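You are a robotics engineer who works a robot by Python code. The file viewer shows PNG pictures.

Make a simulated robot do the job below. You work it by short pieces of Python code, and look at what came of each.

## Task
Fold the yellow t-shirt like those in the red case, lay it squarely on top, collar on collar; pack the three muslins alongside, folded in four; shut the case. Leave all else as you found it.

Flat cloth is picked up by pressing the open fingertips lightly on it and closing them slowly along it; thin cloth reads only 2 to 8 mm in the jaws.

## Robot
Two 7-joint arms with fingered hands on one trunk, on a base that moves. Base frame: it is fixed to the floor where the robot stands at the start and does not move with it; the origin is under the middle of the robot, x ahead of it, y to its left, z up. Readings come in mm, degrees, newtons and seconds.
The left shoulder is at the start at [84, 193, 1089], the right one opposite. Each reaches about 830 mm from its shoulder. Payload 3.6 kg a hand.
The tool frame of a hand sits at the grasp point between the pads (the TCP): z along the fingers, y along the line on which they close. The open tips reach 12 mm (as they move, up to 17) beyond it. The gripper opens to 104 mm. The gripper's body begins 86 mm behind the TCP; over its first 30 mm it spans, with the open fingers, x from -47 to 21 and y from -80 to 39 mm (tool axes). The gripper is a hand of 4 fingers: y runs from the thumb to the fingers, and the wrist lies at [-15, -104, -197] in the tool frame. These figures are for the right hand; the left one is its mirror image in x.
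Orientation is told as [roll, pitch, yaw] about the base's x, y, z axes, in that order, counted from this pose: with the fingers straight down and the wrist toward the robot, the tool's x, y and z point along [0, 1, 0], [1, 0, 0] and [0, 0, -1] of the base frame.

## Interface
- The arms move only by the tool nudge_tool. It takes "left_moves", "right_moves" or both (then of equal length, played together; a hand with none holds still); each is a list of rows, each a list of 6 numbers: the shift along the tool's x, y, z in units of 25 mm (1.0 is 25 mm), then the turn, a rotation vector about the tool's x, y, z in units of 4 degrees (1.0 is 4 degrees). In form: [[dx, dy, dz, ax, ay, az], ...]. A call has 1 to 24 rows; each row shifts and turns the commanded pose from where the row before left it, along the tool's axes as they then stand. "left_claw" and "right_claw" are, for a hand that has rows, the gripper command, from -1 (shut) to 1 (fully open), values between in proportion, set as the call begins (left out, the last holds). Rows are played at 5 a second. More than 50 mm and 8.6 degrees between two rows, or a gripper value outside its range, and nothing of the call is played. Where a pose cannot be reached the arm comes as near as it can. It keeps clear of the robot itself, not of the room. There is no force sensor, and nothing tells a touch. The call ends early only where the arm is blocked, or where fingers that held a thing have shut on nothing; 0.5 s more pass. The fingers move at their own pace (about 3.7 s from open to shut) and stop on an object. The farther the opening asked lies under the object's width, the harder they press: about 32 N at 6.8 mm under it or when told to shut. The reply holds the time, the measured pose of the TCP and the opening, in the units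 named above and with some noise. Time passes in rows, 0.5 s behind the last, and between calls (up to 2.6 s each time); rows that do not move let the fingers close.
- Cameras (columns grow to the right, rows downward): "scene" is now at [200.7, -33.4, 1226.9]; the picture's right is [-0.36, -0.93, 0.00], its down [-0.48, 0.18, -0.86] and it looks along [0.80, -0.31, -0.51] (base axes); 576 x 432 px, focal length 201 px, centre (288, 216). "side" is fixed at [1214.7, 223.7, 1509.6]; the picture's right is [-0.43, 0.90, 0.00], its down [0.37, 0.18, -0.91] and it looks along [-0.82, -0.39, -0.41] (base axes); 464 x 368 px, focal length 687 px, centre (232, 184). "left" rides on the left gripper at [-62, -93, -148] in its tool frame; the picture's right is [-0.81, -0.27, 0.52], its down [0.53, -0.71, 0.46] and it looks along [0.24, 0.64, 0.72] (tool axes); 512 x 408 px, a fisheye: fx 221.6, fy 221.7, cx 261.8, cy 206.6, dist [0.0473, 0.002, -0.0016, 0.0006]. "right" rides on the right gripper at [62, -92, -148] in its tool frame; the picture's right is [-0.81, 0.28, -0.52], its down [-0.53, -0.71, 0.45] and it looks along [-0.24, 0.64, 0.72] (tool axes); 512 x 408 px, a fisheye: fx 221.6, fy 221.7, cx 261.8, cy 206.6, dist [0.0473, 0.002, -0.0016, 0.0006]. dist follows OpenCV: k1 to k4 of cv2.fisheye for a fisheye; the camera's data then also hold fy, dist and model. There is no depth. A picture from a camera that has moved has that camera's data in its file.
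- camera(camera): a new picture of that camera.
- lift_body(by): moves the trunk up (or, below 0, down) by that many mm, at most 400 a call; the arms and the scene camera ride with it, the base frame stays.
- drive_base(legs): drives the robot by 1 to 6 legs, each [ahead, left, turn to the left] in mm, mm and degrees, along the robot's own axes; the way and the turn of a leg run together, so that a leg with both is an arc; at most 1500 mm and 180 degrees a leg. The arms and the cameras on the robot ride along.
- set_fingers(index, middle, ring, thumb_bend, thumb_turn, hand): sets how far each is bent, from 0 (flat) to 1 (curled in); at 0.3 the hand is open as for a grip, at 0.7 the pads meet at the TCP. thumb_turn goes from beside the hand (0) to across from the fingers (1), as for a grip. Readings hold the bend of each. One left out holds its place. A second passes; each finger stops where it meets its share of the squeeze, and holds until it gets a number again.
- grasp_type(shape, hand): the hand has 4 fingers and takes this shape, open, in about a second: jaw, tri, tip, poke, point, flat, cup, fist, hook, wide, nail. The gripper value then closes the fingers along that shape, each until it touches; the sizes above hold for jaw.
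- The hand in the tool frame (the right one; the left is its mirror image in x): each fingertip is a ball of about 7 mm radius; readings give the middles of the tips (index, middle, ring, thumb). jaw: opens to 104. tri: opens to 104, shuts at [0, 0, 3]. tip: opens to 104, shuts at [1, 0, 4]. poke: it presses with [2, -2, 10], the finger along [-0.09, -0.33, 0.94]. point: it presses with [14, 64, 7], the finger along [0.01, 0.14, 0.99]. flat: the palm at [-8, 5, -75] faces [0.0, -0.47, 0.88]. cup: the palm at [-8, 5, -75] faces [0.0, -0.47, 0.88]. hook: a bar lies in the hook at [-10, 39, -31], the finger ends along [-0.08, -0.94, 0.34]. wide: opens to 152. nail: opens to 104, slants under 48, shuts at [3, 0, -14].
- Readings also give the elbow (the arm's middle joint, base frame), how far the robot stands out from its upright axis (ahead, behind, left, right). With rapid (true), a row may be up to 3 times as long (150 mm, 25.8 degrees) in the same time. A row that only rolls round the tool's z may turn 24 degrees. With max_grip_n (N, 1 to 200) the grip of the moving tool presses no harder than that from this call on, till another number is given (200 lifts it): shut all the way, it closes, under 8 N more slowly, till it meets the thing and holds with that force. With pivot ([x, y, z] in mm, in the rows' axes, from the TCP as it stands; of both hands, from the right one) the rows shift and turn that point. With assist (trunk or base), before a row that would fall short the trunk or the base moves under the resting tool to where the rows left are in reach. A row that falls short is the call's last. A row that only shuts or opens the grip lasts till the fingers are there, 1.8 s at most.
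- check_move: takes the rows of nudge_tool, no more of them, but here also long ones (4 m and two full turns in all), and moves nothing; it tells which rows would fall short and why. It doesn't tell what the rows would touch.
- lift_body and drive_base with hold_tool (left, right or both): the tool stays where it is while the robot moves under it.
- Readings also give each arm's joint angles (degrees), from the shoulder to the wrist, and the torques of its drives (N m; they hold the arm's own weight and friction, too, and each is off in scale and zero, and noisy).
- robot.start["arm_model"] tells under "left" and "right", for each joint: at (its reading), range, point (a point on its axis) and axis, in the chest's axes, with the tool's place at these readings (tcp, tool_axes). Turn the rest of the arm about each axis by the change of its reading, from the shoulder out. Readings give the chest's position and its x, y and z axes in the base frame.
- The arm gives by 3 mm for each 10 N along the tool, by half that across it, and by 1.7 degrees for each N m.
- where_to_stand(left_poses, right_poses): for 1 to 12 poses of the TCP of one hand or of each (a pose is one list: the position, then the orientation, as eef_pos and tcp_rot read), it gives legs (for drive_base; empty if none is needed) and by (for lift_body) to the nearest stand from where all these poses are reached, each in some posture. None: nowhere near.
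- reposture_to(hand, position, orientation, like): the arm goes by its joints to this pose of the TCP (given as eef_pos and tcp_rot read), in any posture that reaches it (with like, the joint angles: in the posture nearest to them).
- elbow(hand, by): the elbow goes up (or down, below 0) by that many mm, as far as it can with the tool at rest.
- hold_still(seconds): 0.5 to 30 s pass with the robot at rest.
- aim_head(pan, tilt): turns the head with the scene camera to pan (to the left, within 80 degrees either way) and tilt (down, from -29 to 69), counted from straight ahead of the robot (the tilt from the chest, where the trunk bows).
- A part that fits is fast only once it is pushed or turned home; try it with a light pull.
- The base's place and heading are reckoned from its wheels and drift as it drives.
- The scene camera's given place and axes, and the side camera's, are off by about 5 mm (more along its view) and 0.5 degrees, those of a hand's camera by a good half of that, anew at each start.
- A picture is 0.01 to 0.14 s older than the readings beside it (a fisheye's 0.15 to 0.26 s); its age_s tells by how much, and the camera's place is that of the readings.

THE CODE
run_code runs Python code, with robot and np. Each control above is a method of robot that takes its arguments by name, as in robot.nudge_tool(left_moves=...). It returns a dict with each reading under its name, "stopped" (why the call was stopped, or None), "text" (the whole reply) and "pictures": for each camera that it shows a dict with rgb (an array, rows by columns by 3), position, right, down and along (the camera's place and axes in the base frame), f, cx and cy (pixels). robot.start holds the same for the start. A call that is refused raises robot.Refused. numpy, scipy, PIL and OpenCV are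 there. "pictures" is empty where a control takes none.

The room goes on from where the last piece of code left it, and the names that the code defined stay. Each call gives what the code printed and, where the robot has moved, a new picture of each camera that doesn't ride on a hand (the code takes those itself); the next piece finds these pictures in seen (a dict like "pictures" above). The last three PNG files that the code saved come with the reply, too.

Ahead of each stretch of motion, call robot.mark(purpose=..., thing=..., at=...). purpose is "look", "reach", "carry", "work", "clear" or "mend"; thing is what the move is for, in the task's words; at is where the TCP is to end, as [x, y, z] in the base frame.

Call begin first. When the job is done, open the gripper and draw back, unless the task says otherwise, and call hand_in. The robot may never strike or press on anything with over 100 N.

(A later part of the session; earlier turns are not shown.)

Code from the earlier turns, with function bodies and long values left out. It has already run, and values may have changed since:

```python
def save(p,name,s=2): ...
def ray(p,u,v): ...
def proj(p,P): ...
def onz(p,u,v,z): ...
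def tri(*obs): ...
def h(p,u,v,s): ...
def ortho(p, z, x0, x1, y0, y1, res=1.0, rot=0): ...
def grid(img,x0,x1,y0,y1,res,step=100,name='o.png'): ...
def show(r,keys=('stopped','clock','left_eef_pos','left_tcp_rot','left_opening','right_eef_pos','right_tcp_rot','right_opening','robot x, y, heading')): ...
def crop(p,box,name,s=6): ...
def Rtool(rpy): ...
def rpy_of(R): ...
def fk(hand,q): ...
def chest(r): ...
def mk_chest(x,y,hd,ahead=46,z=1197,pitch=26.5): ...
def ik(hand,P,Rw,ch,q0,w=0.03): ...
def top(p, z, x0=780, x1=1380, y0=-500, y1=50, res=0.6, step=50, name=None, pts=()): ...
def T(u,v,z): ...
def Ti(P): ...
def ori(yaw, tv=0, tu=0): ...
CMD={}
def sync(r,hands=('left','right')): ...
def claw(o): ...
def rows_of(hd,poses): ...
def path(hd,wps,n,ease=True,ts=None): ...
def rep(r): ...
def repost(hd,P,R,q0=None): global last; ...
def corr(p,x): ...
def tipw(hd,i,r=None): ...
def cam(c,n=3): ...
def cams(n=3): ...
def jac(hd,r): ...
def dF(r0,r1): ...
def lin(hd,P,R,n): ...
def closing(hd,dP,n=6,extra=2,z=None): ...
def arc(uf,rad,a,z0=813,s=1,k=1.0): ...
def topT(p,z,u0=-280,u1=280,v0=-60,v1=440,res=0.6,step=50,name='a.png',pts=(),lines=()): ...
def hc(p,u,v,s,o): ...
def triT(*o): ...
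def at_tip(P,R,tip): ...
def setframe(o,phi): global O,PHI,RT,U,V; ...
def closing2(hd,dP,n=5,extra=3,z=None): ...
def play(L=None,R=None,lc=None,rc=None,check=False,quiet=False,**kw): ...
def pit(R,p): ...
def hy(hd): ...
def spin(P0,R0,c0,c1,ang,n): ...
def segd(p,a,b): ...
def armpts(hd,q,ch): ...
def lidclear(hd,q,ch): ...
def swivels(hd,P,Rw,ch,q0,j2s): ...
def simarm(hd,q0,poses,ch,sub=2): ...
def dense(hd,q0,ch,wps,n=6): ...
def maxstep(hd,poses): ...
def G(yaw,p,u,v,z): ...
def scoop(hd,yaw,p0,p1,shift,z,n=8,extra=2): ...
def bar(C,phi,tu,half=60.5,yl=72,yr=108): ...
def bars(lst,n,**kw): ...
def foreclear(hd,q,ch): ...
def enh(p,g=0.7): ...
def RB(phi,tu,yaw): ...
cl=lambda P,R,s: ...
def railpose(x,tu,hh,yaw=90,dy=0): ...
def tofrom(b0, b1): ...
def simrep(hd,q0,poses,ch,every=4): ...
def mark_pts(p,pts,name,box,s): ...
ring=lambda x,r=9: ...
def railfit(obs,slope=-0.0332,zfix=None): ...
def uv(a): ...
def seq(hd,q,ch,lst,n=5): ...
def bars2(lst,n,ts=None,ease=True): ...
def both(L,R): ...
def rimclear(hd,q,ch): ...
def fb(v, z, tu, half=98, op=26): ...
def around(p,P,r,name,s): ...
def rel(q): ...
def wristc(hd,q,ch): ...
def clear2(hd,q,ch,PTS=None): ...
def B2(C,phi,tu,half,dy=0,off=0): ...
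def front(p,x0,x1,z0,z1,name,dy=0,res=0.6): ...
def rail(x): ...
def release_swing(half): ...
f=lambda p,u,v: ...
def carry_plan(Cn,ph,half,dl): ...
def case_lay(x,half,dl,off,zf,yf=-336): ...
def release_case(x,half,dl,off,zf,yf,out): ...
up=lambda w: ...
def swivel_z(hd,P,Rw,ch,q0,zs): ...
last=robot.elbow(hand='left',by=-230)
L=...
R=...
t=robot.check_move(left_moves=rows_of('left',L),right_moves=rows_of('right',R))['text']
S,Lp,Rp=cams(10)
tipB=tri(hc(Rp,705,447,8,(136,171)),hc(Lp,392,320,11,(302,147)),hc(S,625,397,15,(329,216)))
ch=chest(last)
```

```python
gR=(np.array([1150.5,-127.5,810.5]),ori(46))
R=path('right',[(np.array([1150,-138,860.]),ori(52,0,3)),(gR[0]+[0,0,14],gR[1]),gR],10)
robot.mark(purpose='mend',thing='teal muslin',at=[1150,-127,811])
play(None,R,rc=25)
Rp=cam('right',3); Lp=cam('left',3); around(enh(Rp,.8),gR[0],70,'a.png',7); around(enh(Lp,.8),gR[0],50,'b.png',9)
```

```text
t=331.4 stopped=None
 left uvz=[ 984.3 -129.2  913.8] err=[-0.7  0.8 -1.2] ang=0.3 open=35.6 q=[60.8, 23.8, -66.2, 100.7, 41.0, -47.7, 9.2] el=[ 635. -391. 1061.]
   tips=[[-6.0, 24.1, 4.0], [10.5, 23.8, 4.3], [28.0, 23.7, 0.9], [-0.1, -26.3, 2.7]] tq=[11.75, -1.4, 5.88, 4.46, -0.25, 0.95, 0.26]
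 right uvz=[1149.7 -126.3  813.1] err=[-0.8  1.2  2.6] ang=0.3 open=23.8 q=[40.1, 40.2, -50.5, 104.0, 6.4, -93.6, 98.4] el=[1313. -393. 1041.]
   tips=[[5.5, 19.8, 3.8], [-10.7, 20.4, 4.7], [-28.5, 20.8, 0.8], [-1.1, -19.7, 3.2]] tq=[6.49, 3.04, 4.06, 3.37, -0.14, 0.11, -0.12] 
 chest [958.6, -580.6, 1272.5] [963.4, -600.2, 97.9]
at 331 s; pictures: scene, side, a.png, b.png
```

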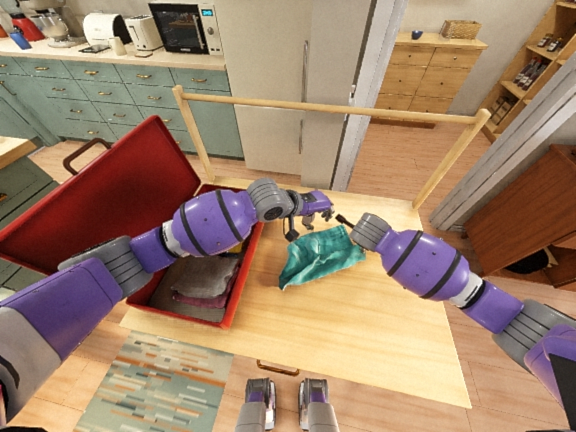

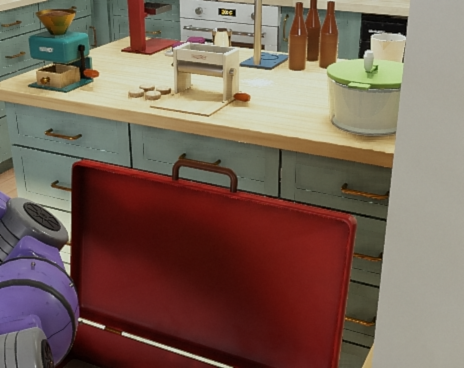

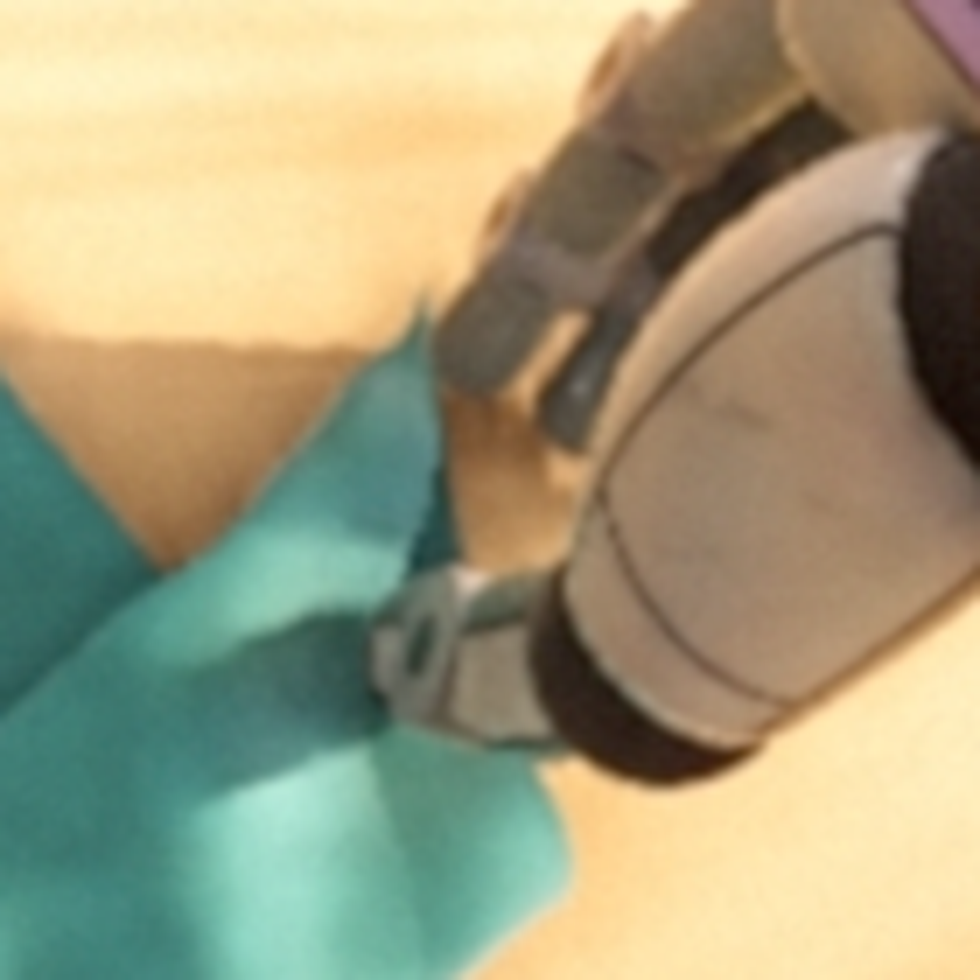

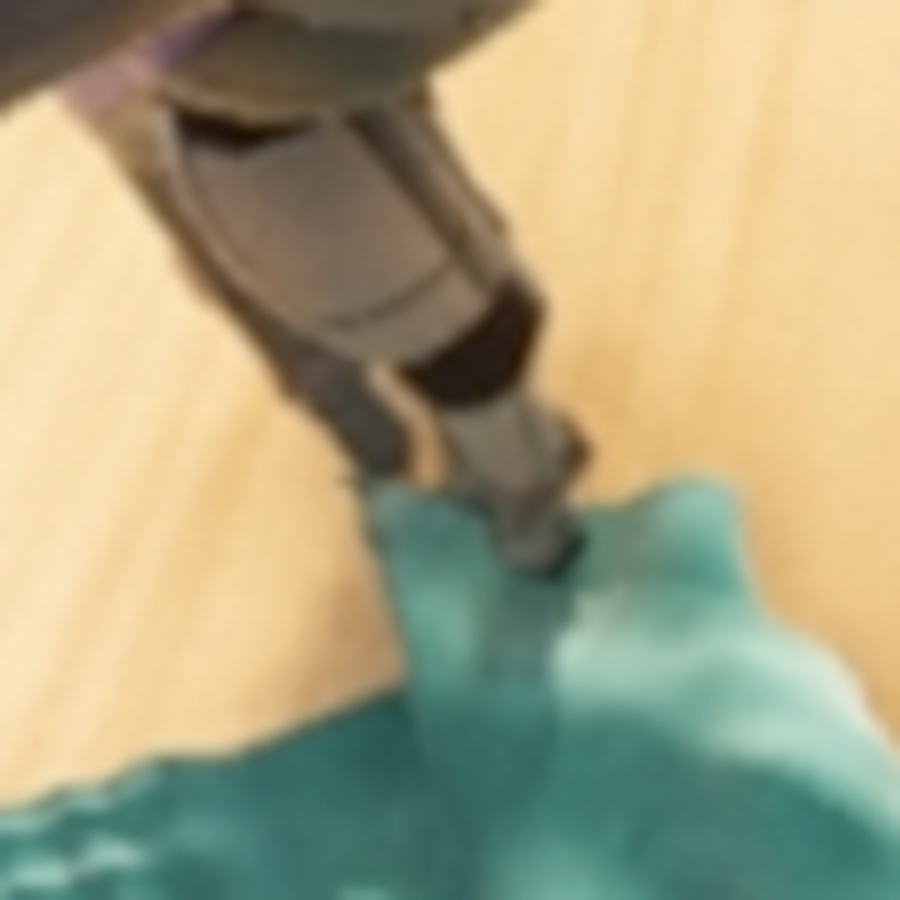

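```python
oR=around(enh(Rp,.8),gR[0],70,'a.png',7); oL=around(enh(Lp,.8),gR[0],50,'b.png',9)
P,R_=np.array(last['right_eef_pos']),Rtool(last['right_tcp_rot'])
q=tri(hc(Rp,425,292,7,oR),hc(Lp,343,483,9,oL)); print(q,R_.T@(q[0]-P))
setframe(P[:2],46-90); topT(Rp,808,-70,50,-70,50,0.15,10,'c.png',pts=[Ti(tipw('right',i))[:2] for i in range(4)]); setframe((0,0),0)
```

```text
(array([1164.7,  -94.6,  793.3]), [0.5, 0.3]) [11.1 33.3 19.8]
at 331 s; pictures: a.png, b.png, c.png
```

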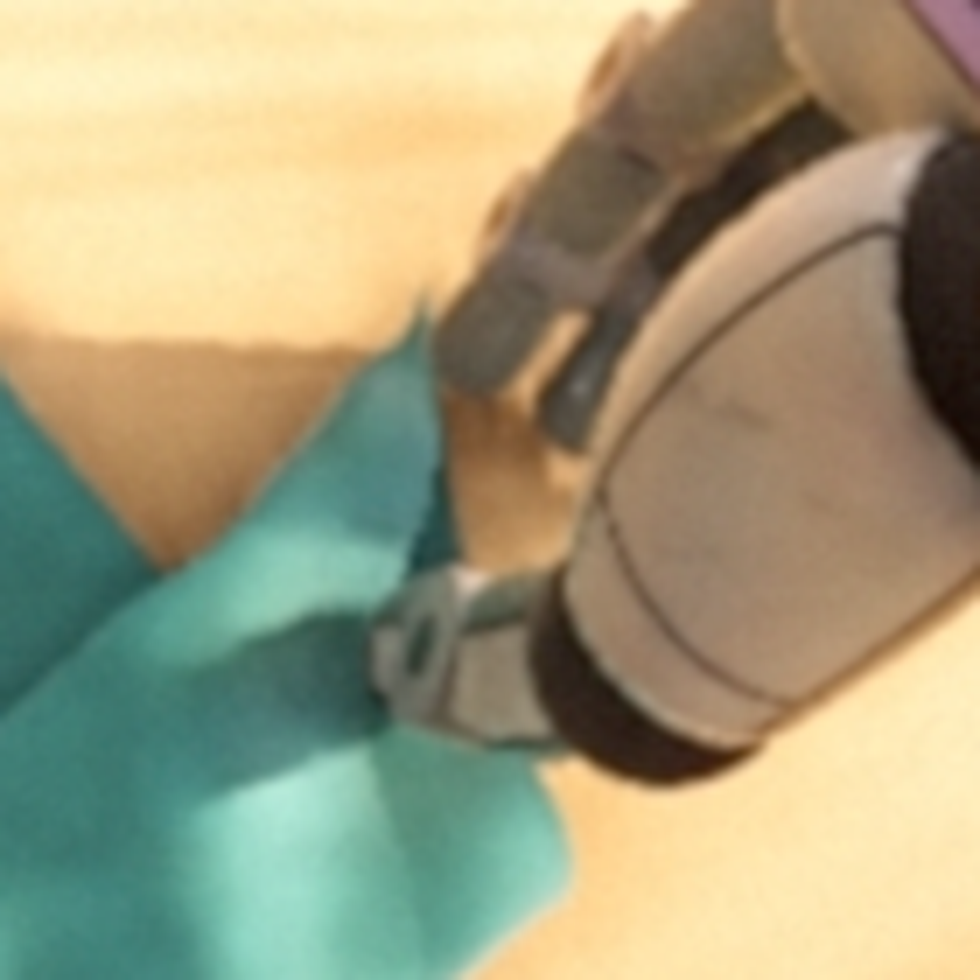

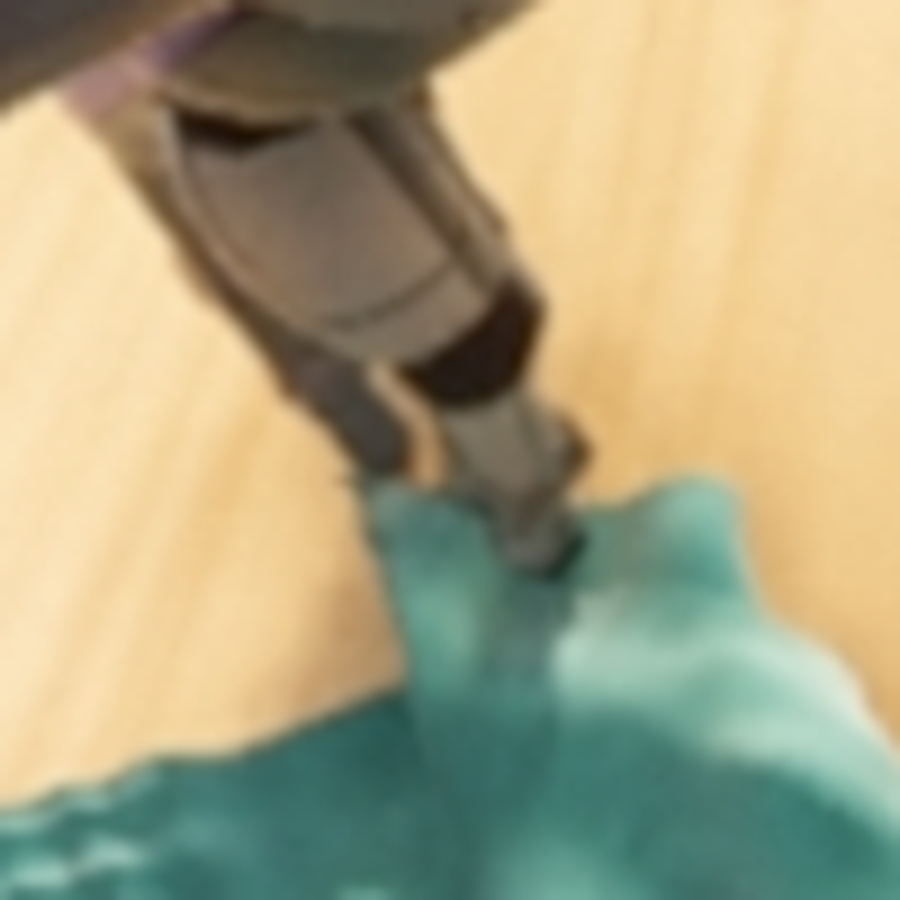

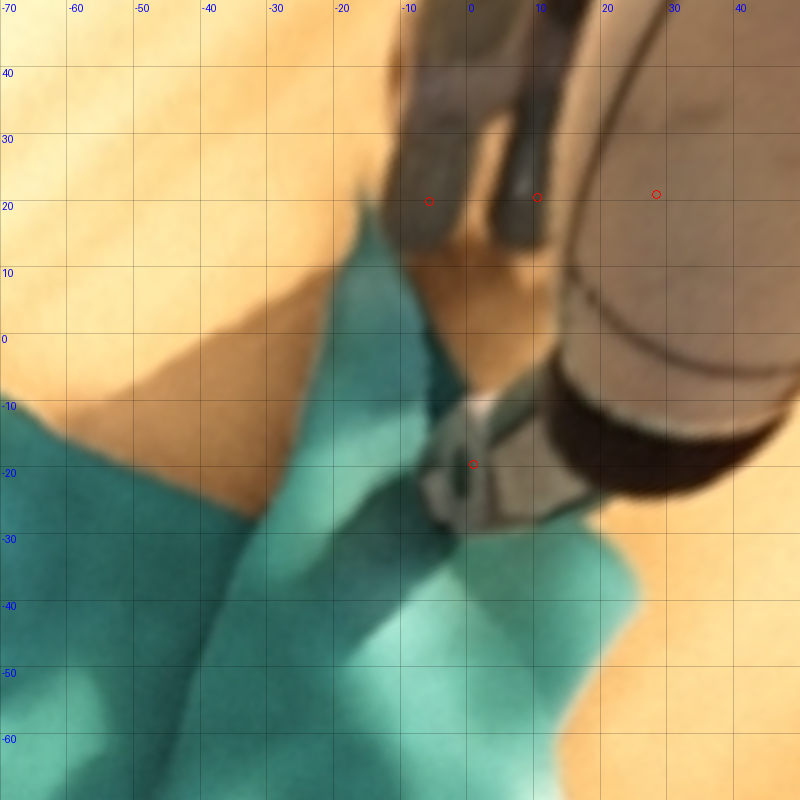

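```python
eu=uv(46-90); ev=uv(46)
P1=gR[0]+eu*(-7)+ev*(-6)+[0,0,22]
R=path('right',[(gR[0]+[0,0,14],gR[1]),(P1,gR[1])],4)
play(None,R,rc=20,quiet=True)
Rp=cam('right',4); Lp=cam('left',4); P=np.array(last['right_eef_pos'])
setframe(P[:2],46-90); topT(Rp,806,-70,50,-70,50,0.15,10,'a.png',pts=[Ti(tipw('right',i))[:2] for i in range(4)]); topT(Lp,806,-70,50,-70,50,0.15,10,'b.png',pts=[Ti(tipw('right',i))[:2] for i in range(4)]); print(Ti(Rp['position']),Ti(Lp['position'])); setframe((0,0),0)
```

```text
t=332.8 stopped=stopped in row 4 (right hand): the held thing left the tool; the commanded pose is now the measured one
 left uvz=[ 984.5 -128.5  913.8] err=[-0.5  1.5 -1.2] ang=0.4 open=35.6 q=[60.9, 23.8, -66.1, 100.8, 41.0, -47.8, 9.2] el=[ 635. -391. 1061.]
   tips=[[-6.0, 24.1, 4.0], [10.5, 23.8, 4.3], [28.0, 23.7, 0.9], [-0.1, -26.3, 2.7]] tq=[11.78, -1.13, 5.9, 4.57, -0.26, 0.87, 0.26]
 right uvz=[1142.2 -125.6  831.8] err=[ 0.9  1.4 -0.7] ang=0.1 open=18.8 q=[41.3, 39.7, -49.9, 106.7, 6.8, -97.5, 97.5] el=[1310. -388. 1042.]
   tips=[[5.6, 16.8, 4.1], [-11.1, 16.9, 3.8], [-28.3, 17.9, 0.9], [0.1, -17.1, 3.5]] tq=[9.08, 2.42, 5.6, 5.17, -0.88, 0.16, -0.06] 
 chest [959.0, -579.7, 1272.3] [963.4, -600.2, 97.9]
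clock: 332.8
left_eef_pos: [984.5, -128.5, 913.8]
left_tcp_rot: [1.1, -13.6, 40.0]
left_opening: 35.6
left_shape: jaw
left_bend: [0.57, 0.57, 0.57, 0.55, 1.0]
left_fingertips: [[-6.0, 24.1, 4.0], [10.5, 23.8, 4.3], [28.0, 23.7, 0.9], [-0.1, -26.3, 2.7]]
left_joint angles: [60.9, 23.8, -66.1, 100.8, 41.0, -47.8, 9.2]
left_joint torques: [11.78, -1.13, 5.9, 4.57, -0.26, 0.87, 0.26]
left_elbow: [635.0, -391.0, 1061.0]
right_eef_pos: [1142.2, -125.6, 831.8]
right_tcp_rot: [0.1, -0.1, 46.0]
right_opening: 18.8
right_shape: jaw
right_bend: [0.63, 0.63, 0.62, 0.63, 1.0]
right_fingertips: [[5.6, 16.8,
[-61.6 -91.2 981.5] [ -61.4 -240.8 1033.4]
at 333 s; pictures: scene, side, a.png, b.png
```

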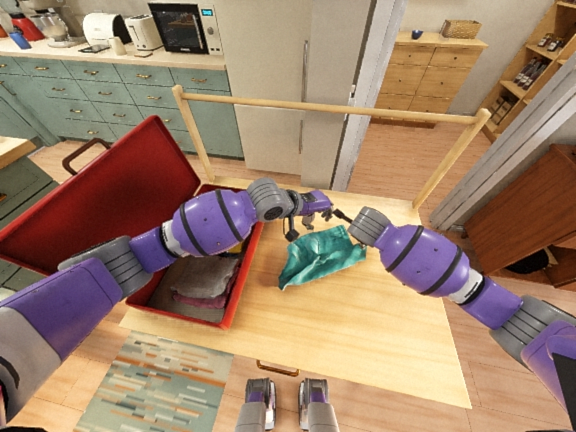

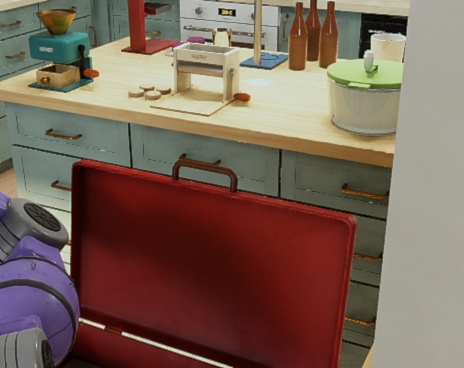

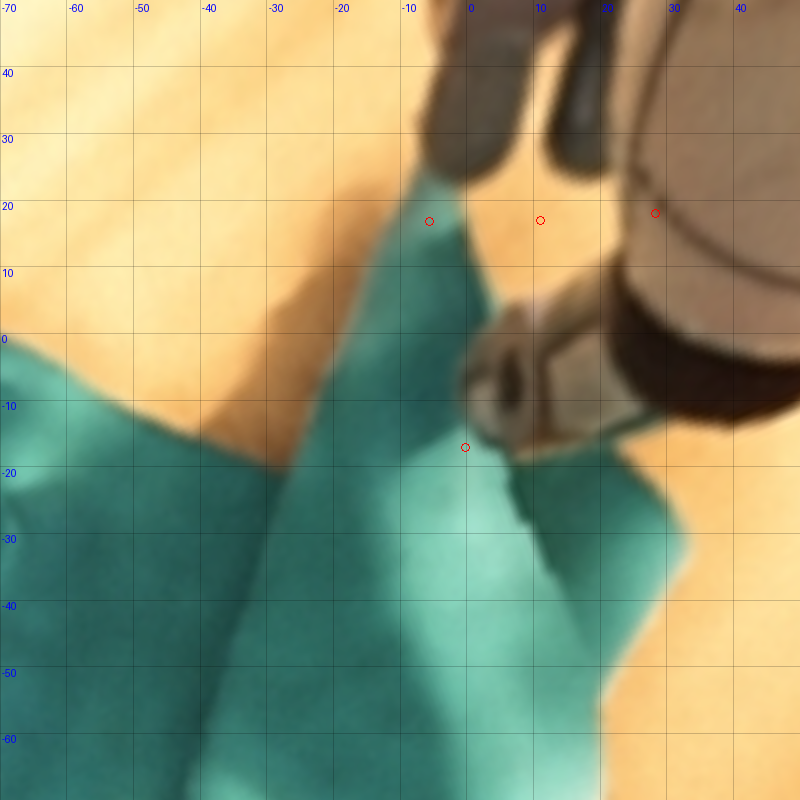

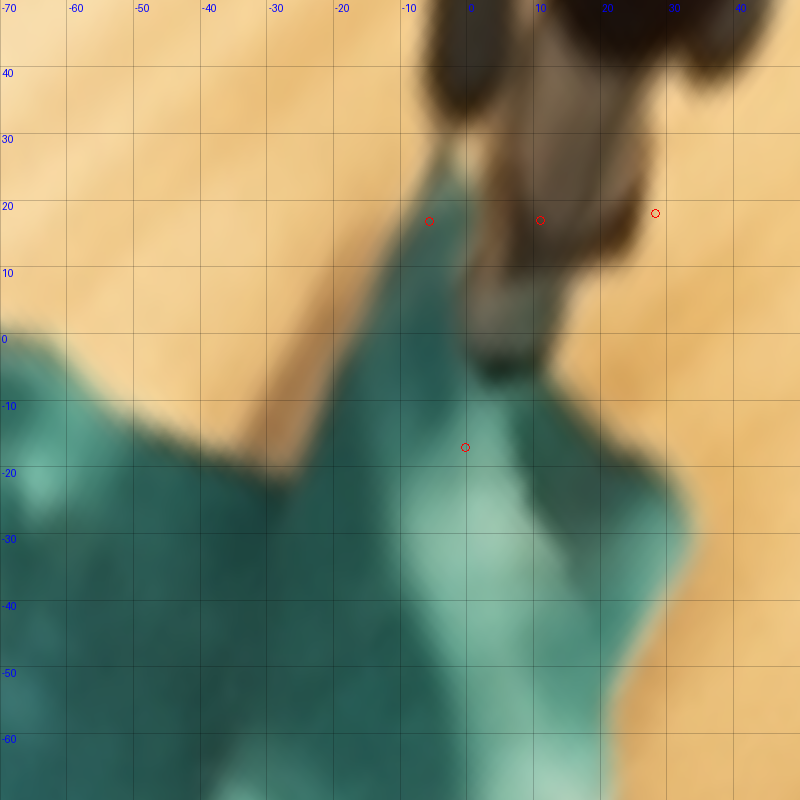

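```python
import inspect
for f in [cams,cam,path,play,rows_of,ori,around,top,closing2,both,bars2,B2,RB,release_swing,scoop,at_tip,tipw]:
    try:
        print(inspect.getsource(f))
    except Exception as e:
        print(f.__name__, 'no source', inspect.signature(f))
S,L,R=cams('a')
print(last.keys())
```

```text
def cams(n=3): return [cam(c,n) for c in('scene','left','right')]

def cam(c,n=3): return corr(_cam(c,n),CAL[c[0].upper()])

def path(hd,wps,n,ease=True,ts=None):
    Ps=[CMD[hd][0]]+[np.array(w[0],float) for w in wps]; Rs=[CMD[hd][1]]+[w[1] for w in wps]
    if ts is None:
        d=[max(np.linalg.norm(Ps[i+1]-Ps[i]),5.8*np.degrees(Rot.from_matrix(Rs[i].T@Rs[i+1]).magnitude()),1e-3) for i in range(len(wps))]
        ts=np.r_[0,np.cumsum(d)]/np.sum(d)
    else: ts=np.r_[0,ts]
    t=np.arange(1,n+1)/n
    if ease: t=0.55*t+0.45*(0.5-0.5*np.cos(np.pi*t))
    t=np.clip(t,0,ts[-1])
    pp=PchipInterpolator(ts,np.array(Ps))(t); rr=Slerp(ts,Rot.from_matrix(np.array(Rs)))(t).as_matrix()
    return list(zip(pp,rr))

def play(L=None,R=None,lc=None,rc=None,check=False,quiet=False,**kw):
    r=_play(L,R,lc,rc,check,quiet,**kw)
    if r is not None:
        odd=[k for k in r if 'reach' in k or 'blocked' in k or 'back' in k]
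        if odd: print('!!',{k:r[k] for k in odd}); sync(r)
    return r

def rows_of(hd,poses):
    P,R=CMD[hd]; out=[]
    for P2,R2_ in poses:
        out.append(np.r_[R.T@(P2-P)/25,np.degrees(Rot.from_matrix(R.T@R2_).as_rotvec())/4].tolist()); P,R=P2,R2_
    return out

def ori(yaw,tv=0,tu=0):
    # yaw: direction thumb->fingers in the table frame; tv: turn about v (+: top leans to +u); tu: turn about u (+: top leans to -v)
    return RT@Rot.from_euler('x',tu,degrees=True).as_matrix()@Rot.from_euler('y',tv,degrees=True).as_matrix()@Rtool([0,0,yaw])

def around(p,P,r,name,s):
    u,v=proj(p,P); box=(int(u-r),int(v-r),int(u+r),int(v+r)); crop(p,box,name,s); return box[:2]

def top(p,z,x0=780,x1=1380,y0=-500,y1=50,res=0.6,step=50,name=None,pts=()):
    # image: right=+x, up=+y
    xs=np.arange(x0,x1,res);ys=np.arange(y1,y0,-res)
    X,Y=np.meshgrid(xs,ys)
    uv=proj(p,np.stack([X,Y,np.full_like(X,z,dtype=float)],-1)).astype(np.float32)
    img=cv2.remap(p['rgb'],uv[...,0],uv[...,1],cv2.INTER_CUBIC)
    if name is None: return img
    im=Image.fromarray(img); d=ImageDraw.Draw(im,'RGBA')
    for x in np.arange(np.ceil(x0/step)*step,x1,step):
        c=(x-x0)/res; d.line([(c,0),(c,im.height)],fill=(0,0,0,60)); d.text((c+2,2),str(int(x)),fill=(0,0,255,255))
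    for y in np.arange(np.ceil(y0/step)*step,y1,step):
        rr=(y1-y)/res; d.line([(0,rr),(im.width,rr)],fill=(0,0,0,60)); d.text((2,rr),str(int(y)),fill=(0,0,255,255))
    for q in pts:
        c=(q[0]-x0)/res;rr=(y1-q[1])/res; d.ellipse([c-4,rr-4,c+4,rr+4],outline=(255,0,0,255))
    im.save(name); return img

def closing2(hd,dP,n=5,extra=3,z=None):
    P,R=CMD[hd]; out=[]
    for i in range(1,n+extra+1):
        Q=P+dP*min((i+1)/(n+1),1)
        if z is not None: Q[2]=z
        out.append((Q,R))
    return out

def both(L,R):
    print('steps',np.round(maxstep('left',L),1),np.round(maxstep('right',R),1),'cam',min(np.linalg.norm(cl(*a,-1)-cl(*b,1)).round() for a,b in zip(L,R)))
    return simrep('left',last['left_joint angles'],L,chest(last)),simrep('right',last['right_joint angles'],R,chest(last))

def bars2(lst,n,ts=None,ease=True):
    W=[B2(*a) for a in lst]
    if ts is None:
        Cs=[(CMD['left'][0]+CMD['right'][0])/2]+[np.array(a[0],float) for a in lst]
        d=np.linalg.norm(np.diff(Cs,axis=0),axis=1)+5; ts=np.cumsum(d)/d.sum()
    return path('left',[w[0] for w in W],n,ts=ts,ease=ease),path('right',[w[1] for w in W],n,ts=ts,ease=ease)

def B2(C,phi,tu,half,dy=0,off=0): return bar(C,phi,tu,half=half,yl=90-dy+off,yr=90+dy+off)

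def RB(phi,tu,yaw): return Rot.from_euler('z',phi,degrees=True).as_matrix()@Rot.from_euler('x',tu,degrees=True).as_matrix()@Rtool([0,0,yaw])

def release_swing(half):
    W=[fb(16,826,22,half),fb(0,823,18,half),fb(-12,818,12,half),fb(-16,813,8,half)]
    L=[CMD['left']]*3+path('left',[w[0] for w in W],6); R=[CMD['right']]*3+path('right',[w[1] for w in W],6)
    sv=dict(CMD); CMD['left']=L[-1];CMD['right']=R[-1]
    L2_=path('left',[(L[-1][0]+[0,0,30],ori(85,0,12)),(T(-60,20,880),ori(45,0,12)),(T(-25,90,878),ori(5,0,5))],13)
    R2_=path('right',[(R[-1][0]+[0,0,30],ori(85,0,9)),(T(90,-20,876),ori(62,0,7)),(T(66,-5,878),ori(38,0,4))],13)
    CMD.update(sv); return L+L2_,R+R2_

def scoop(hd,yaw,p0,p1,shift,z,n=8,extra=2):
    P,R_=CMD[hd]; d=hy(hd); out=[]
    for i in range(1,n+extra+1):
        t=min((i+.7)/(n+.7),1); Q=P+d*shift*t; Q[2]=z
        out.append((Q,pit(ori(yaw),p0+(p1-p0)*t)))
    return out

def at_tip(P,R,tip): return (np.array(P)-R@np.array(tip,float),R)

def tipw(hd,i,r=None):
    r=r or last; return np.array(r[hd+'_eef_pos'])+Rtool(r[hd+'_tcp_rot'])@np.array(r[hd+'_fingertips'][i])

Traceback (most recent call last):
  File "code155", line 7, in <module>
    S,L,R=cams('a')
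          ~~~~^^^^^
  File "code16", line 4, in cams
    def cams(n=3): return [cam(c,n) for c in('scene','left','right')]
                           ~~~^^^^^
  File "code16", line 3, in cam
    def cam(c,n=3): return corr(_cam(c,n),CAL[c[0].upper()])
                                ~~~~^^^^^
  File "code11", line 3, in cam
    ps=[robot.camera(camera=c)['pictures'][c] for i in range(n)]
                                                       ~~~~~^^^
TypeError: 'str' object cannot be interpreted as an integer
at 333 s; pictures: none, as the robot has not moved
```

```python
S,L,R=cams(3)
save(R,'r.png',2)
top(S,803,850,1250,-350,0,0.5,50,'s.png')
top(L,803,950,1250,-250,0,0.4,50,'l.png')
print({k:v for k,v in last.items() if k not in('text','pictures')})
```

```text
{'stopped': 'stopped in row 4 (right hand): the held thing left the tool; the commanded pose is now the measured one', 'clock': 332.8, 'left_eef_pos': [984.5, -128.5, 913.8], 'left_tcp_rot': [1.1, -13.6, 40.0], 'left_opening': 35.6, 'left_shape': 'jaw', 'left_bend': [0.57, 0.57, 0.57, 0.55, 1.0], 'left_fingertips': [[-6.0, 24.1, 4.0], [10.5, 23.8, 4.3], [28.0, 23.7, 0.9], [-0.1, -26.3, 2.7]], 'left_joint angles': [60.9, 23.8, -66.1, 100.8, 41.0, -47.8, 9.2], 'left_joint torques': [11.78, -1.13, 5.9, 4.57, -0.26, 0.87, 0.26], 'left_elbow': [635.0, -391.0, 1061.0], 'right_eef_pos': [1142.2, -125.6, 831.8], 'right_tcp_rot': [0.1, -0.1, 46.0], 'right_opening': 18.8, 'right_shape': 'jaw', 'right_bend': [0.63, 0.63, 0.62, 0.63, 1.0], 'right_fingertips': [[5.6, 16.8, 4.1], [-11.1, 16.9, 3.8], [-28.3, 17.9, 0.9], [0.1, -17.1, 3.5]], 'right_joint angles': [41.3, 39.7, -49.9, 106.7, 6.8, -97.5, 97.5], 'right_joint torques': [9.08, 2.42, 5.6, 5.17, -0.88, 0.16, -0.06], 'right_elbow': [1310.0, -388.0, 1042.0], "right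 joints allow a turn about the tool's z of": [30.0, -90.0], 'trunk travel left (down, up)': [-490.0, 46.0], 'robot x, y, heading': [963.4, -600.2, 97.9], 'stands out': [520.0, 260.0, 360.0, 450.0], 'chest position': [959.0, -579.7, 1272.3], 'chest axes': [[-0.1352, 0.946, -0.2945], [-0.9899, -0.1415, 0.0001], [-0.0416, 0.2916, 0.9556]], 'head pan, tilt': [0.1, 52.0], 'stopped in row 4 (right hand)': 'the held thing left the tool; the commanded pose is now the measured one'}
at 333 s; pictures: r.png, s.png, l.png
```

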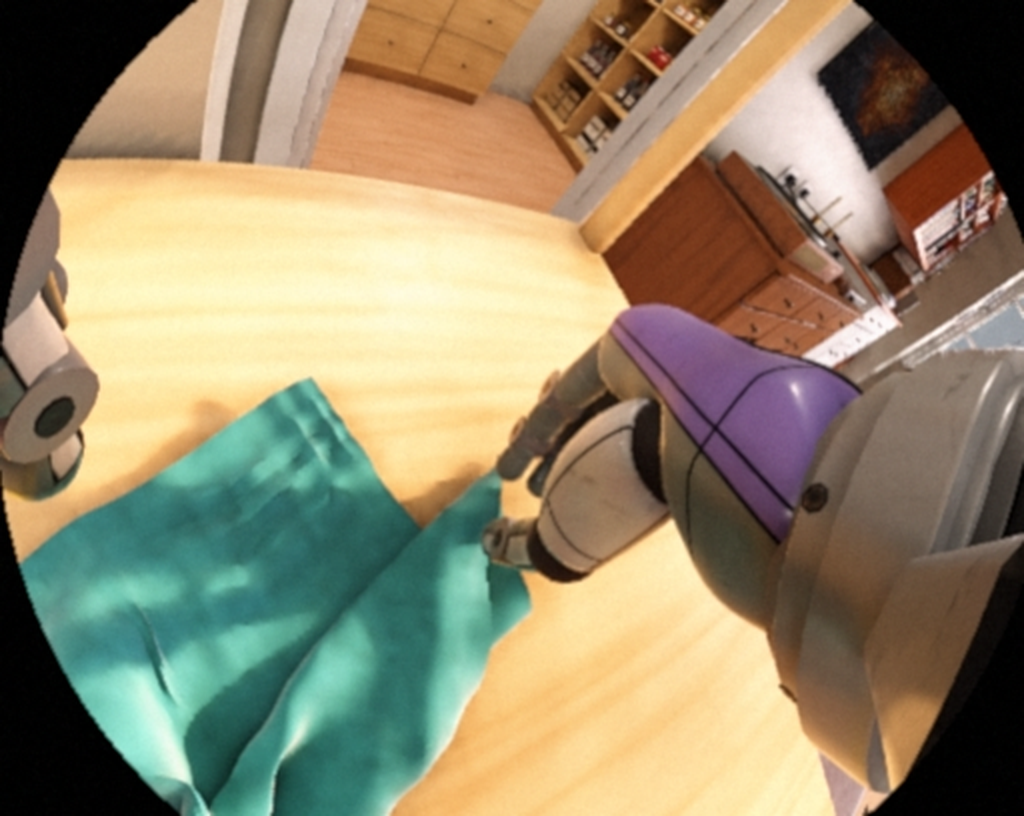

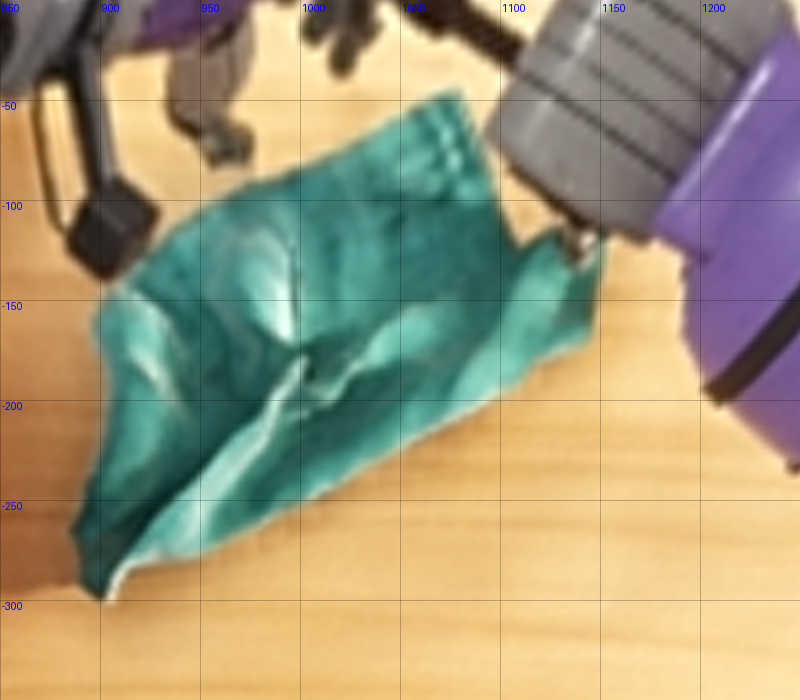

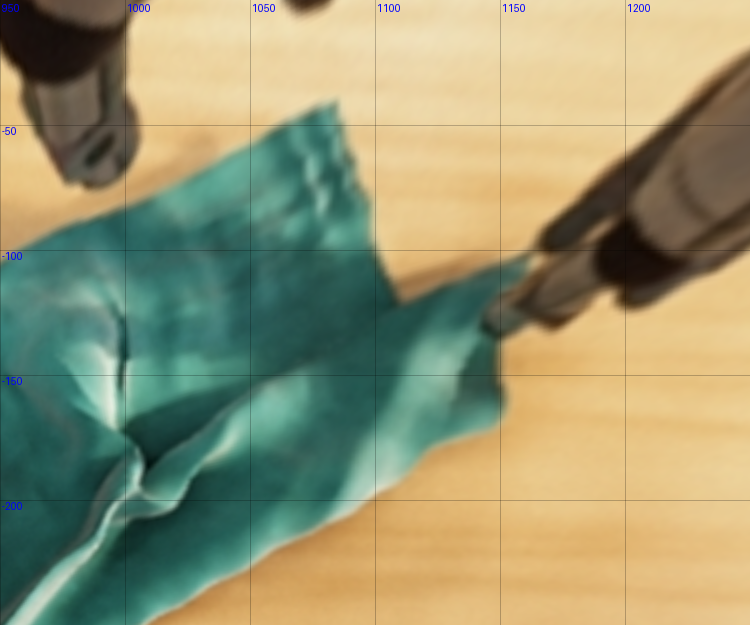

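```python
pts=[]
for i in range(4):
    p=tipw('right',i); p[2]=802; pts.append(p)
print(np.round(pts))
mark_pts(R,pts,'r.png',(190,200,310,320),8)
u,v=proj(L,[1150,-120,802]); mark_pts(L,pts,'l.png',(int(u-50),int(v-50),int(u+50),int(v+50)),8)
print(CMD['right'][0],CMD['left'][0])
```

```text
[[1150. -110.  802.]
 [1162. -121.  802.]
 [1175. -132.  802.]
 [1130. -138.  802.]]
[1142.2 -125.6  831.8] [ 984.5 -128.5  913.8]
at 333 s; pictures: r.png, l.png
```

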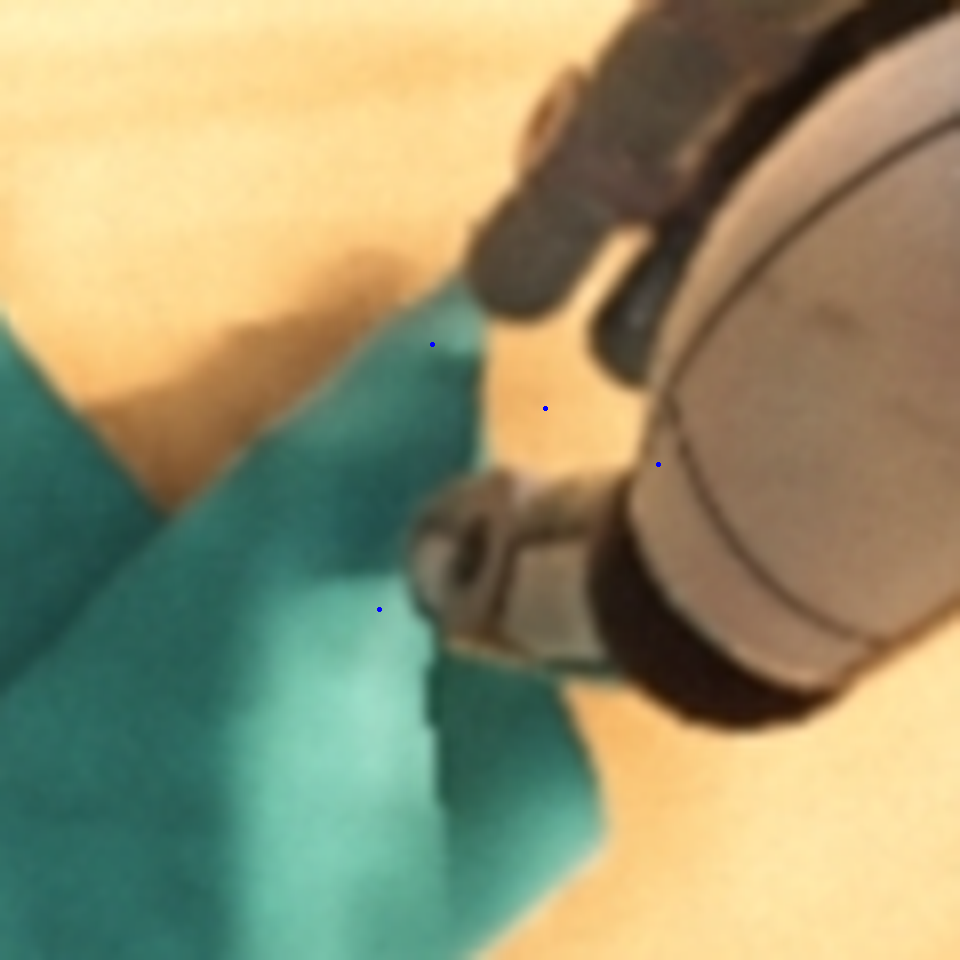

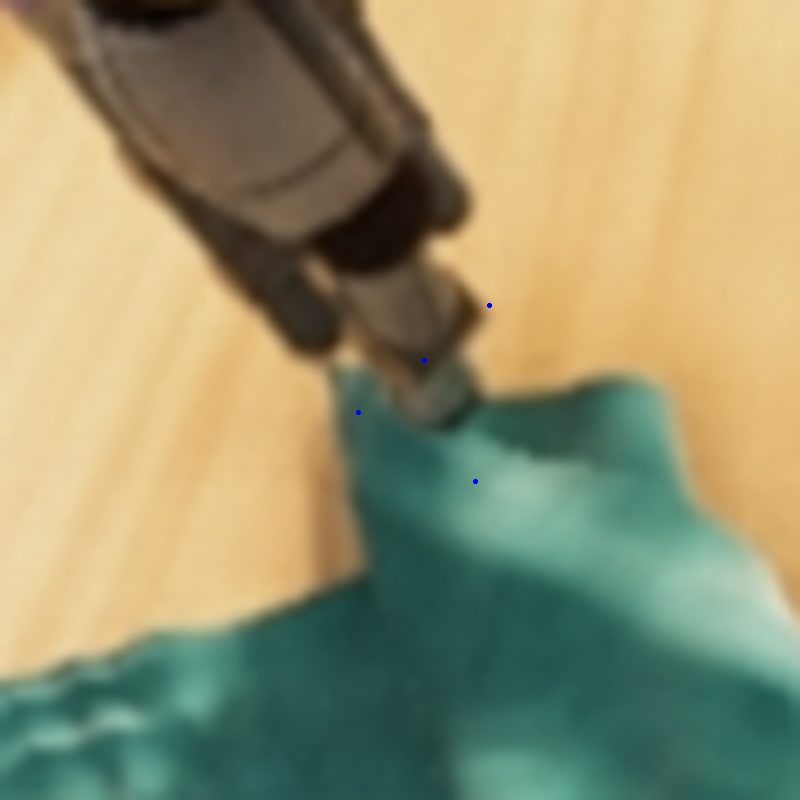

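```python
P0=np.array([1142.2,-125.6,0])+np.r_[uv(46)[:2],0]*2
robot.mark(purpose='mend',thing='teal muslin',at=[float(P0[0]),float(P0[1]),810.5])
R_=path('right',[(P0+[0,0,810.5],ori(46))],4)
play(R=R_,rc=19,quiet=True,max_grip_n=14)
rep(last)
R_=[CMD['right']]*6
play(R=R_,rc=0)
S,L,R=cams(2)
crop(R,(190,200,310,320),'r.png',8)
u,v=proj(L,[1150,-120,802]); crop(L,(int(u-50),int(v-50),int(u+50),int(v+50)),'l.png',8)
```

```text
t=334.1 stopped=None
 left uvz=[ 984.3 -129.   913.9] err=[-0.2 -0.5  0.1] ang=0.1 open=35.6 q=[60.9, 23.8, -66.2, 100.7, 41.0, -47.7, 9.2] el=[ 635. -391. 1061.]
   tips=[[-6.0, 24.1, 4.0], [10.5, 23.8, 4.3], [28.0, 23.7, 0.9], [-0.1, -26.3, 2.7]] tq=[11.7, -1.4, 5.66, 4.39, -0.25, 0.94, 0.26]
 right uvz=[1143.  -123.7  813.6] err=[-0.6  0.5  3.1] ang=0.3 open=19.1 q=[40.3, 38.8, -50.2, 103.4, 5.6, -94.2, 97.9] el=[1306. -391. 1037.]
   tips=[[5.7, 15.5, 3.7], [-11.1, 16.9, 3.8], [-28.3, 17.9, 0.9], [-0.9, -17.8, 2.6]] tq=[7.27, 3.0, 4.33, 3.7, -0.25, 0.05, -0.13] 
 chest [958.7, -580.3, 1272.4] [963.4, -600.2, 97.9]
t=336.6 stopped=None
 left uvz=[ 984.3 -128.8  913.9] err=[-0.2 -0.3  0.1] ang=0.0 open=35.6 q=[60.9, 23.8, -66.1, 100.8, 41.0, -47.8, 9.2] el=[ 635. -391. 1061.]
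   tips=[[-6.0, 24.1, 4.0], [10.5, 23.8, 4.3], [28.0, 23.7, 0.9], [-0.1, -26.3, 2.7]] tq=[12.11, -1.26, 5.87, 4.66, -0.24, 0.85, 0.24]
 right uvz=[1143.3 -123.1  814. ] err=[-0.3  1.1  3.5] ang=0.5 open=0.0 q=[40.4, 38.8, -50.3, 103.5, 5.4, -94.2, 98.0] el=[1306. -391. 1037.]
   tips=[[5.2, 5.1, 6.1], [-10.0, 2.1, 1.8], [-28.5, 0.3, -0.3], [-2.6, -6.7, 3.4]] tq=[6.78, 2.49, 3.78, 3.46, 0.03, 0.0, -0.15] 
 chest [958.7, -580.1, 1272.3] [963.4, -600.2, 97.9]
at 337 s; pictures: scene, side, r.png, l.png
```

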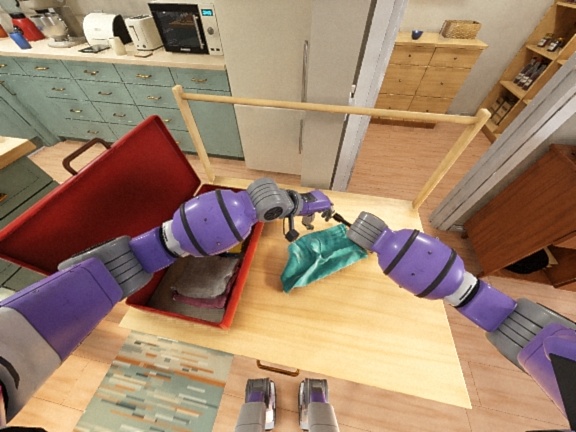

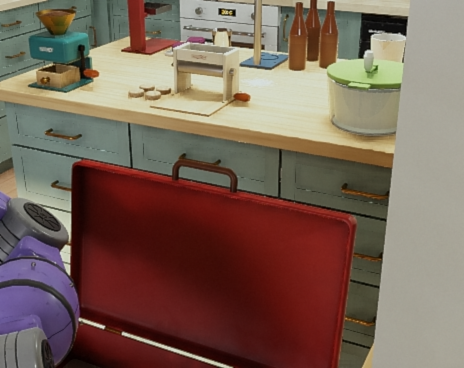

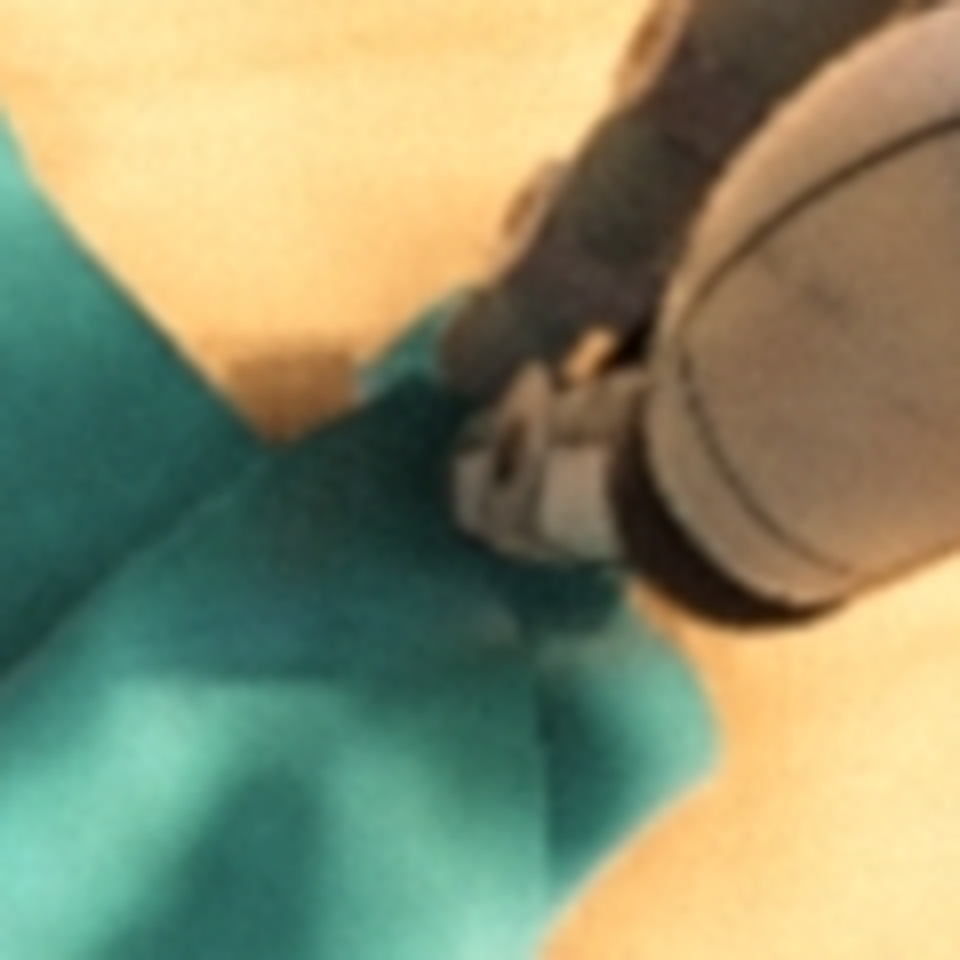

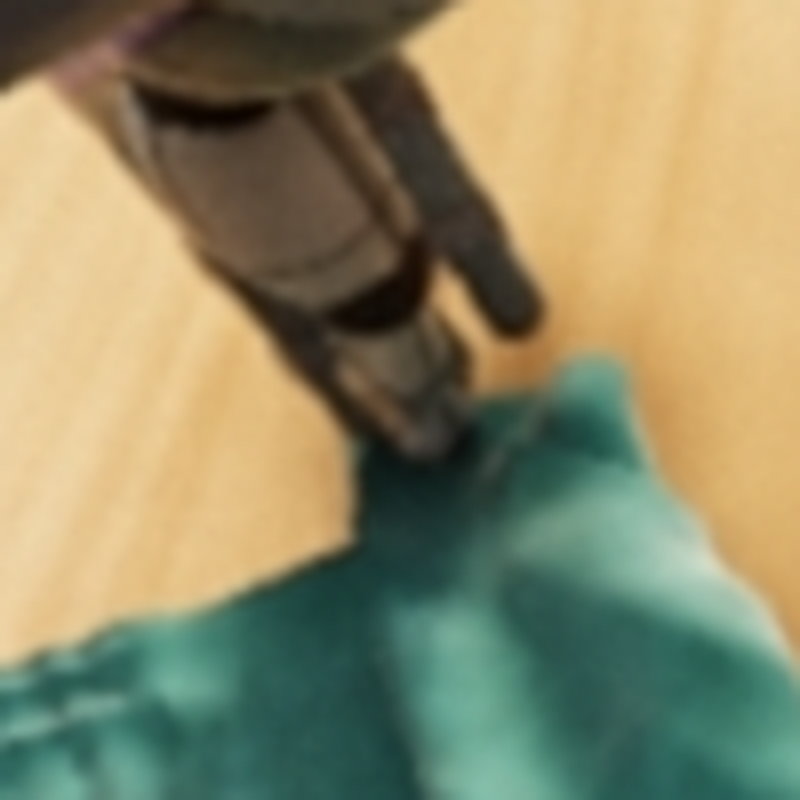

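```python
robot.mark(purpose='mend',thing='teal muslin',at=[1158,-145,850])
R_=path('right',[([1145,-126,835],ori(46)),([1156,-145,850],ori(44))],6)
play(R=R_)
S,L,R=cams(2)
save(R,'r.png',2)
top(L,803,950,1300,-300,0,0.4,50,'l.png')
```

```text
t=338.3 stopped=None
 left uvz=[ 984.4 -128.6  913.9] err=[-0.1 -0.1  0.1] ang=0.0 open=35.6 q=[60.9, 23.8, -66.1, 100.8, 41.0, -47.8, 9.2] el=[ 635. -391. 1061.]
   tips=[[-6.0, 24.1, 4.0], [10.5, 23.8, 4.3], [28.0, 23.7, 0.9], [-0.1, -26.3, 2.7]] tq=[11.86, -1.52, 5.73, 4.76, -0.31, 0.84, 0.25]
 right uvz=[1155.9 -144.9  850.8] err=[-0.1  0.1  0.8] ang=0.4 open=0.0 q=[38.7, 42.7, -46.9, 113.2, 8.0, -101.7, 98.2] el=[1325. -399. 1047.]
   tips=[[4.5, 6.1, 5.3], [-11.3, 1.3, 3.3], [-28.5, 0.3, -0.3], [-2.6, -5.5, 1.7]] tq=[8.44, 3.24, 5.77, 5.49, -0.73, 0.01, -0.11] 
 chest [958.9, -579.7, 1272.3] [963.4, -600.2, 97.9]
at 338 s; pictures: scene, side, r.png, l.png
```

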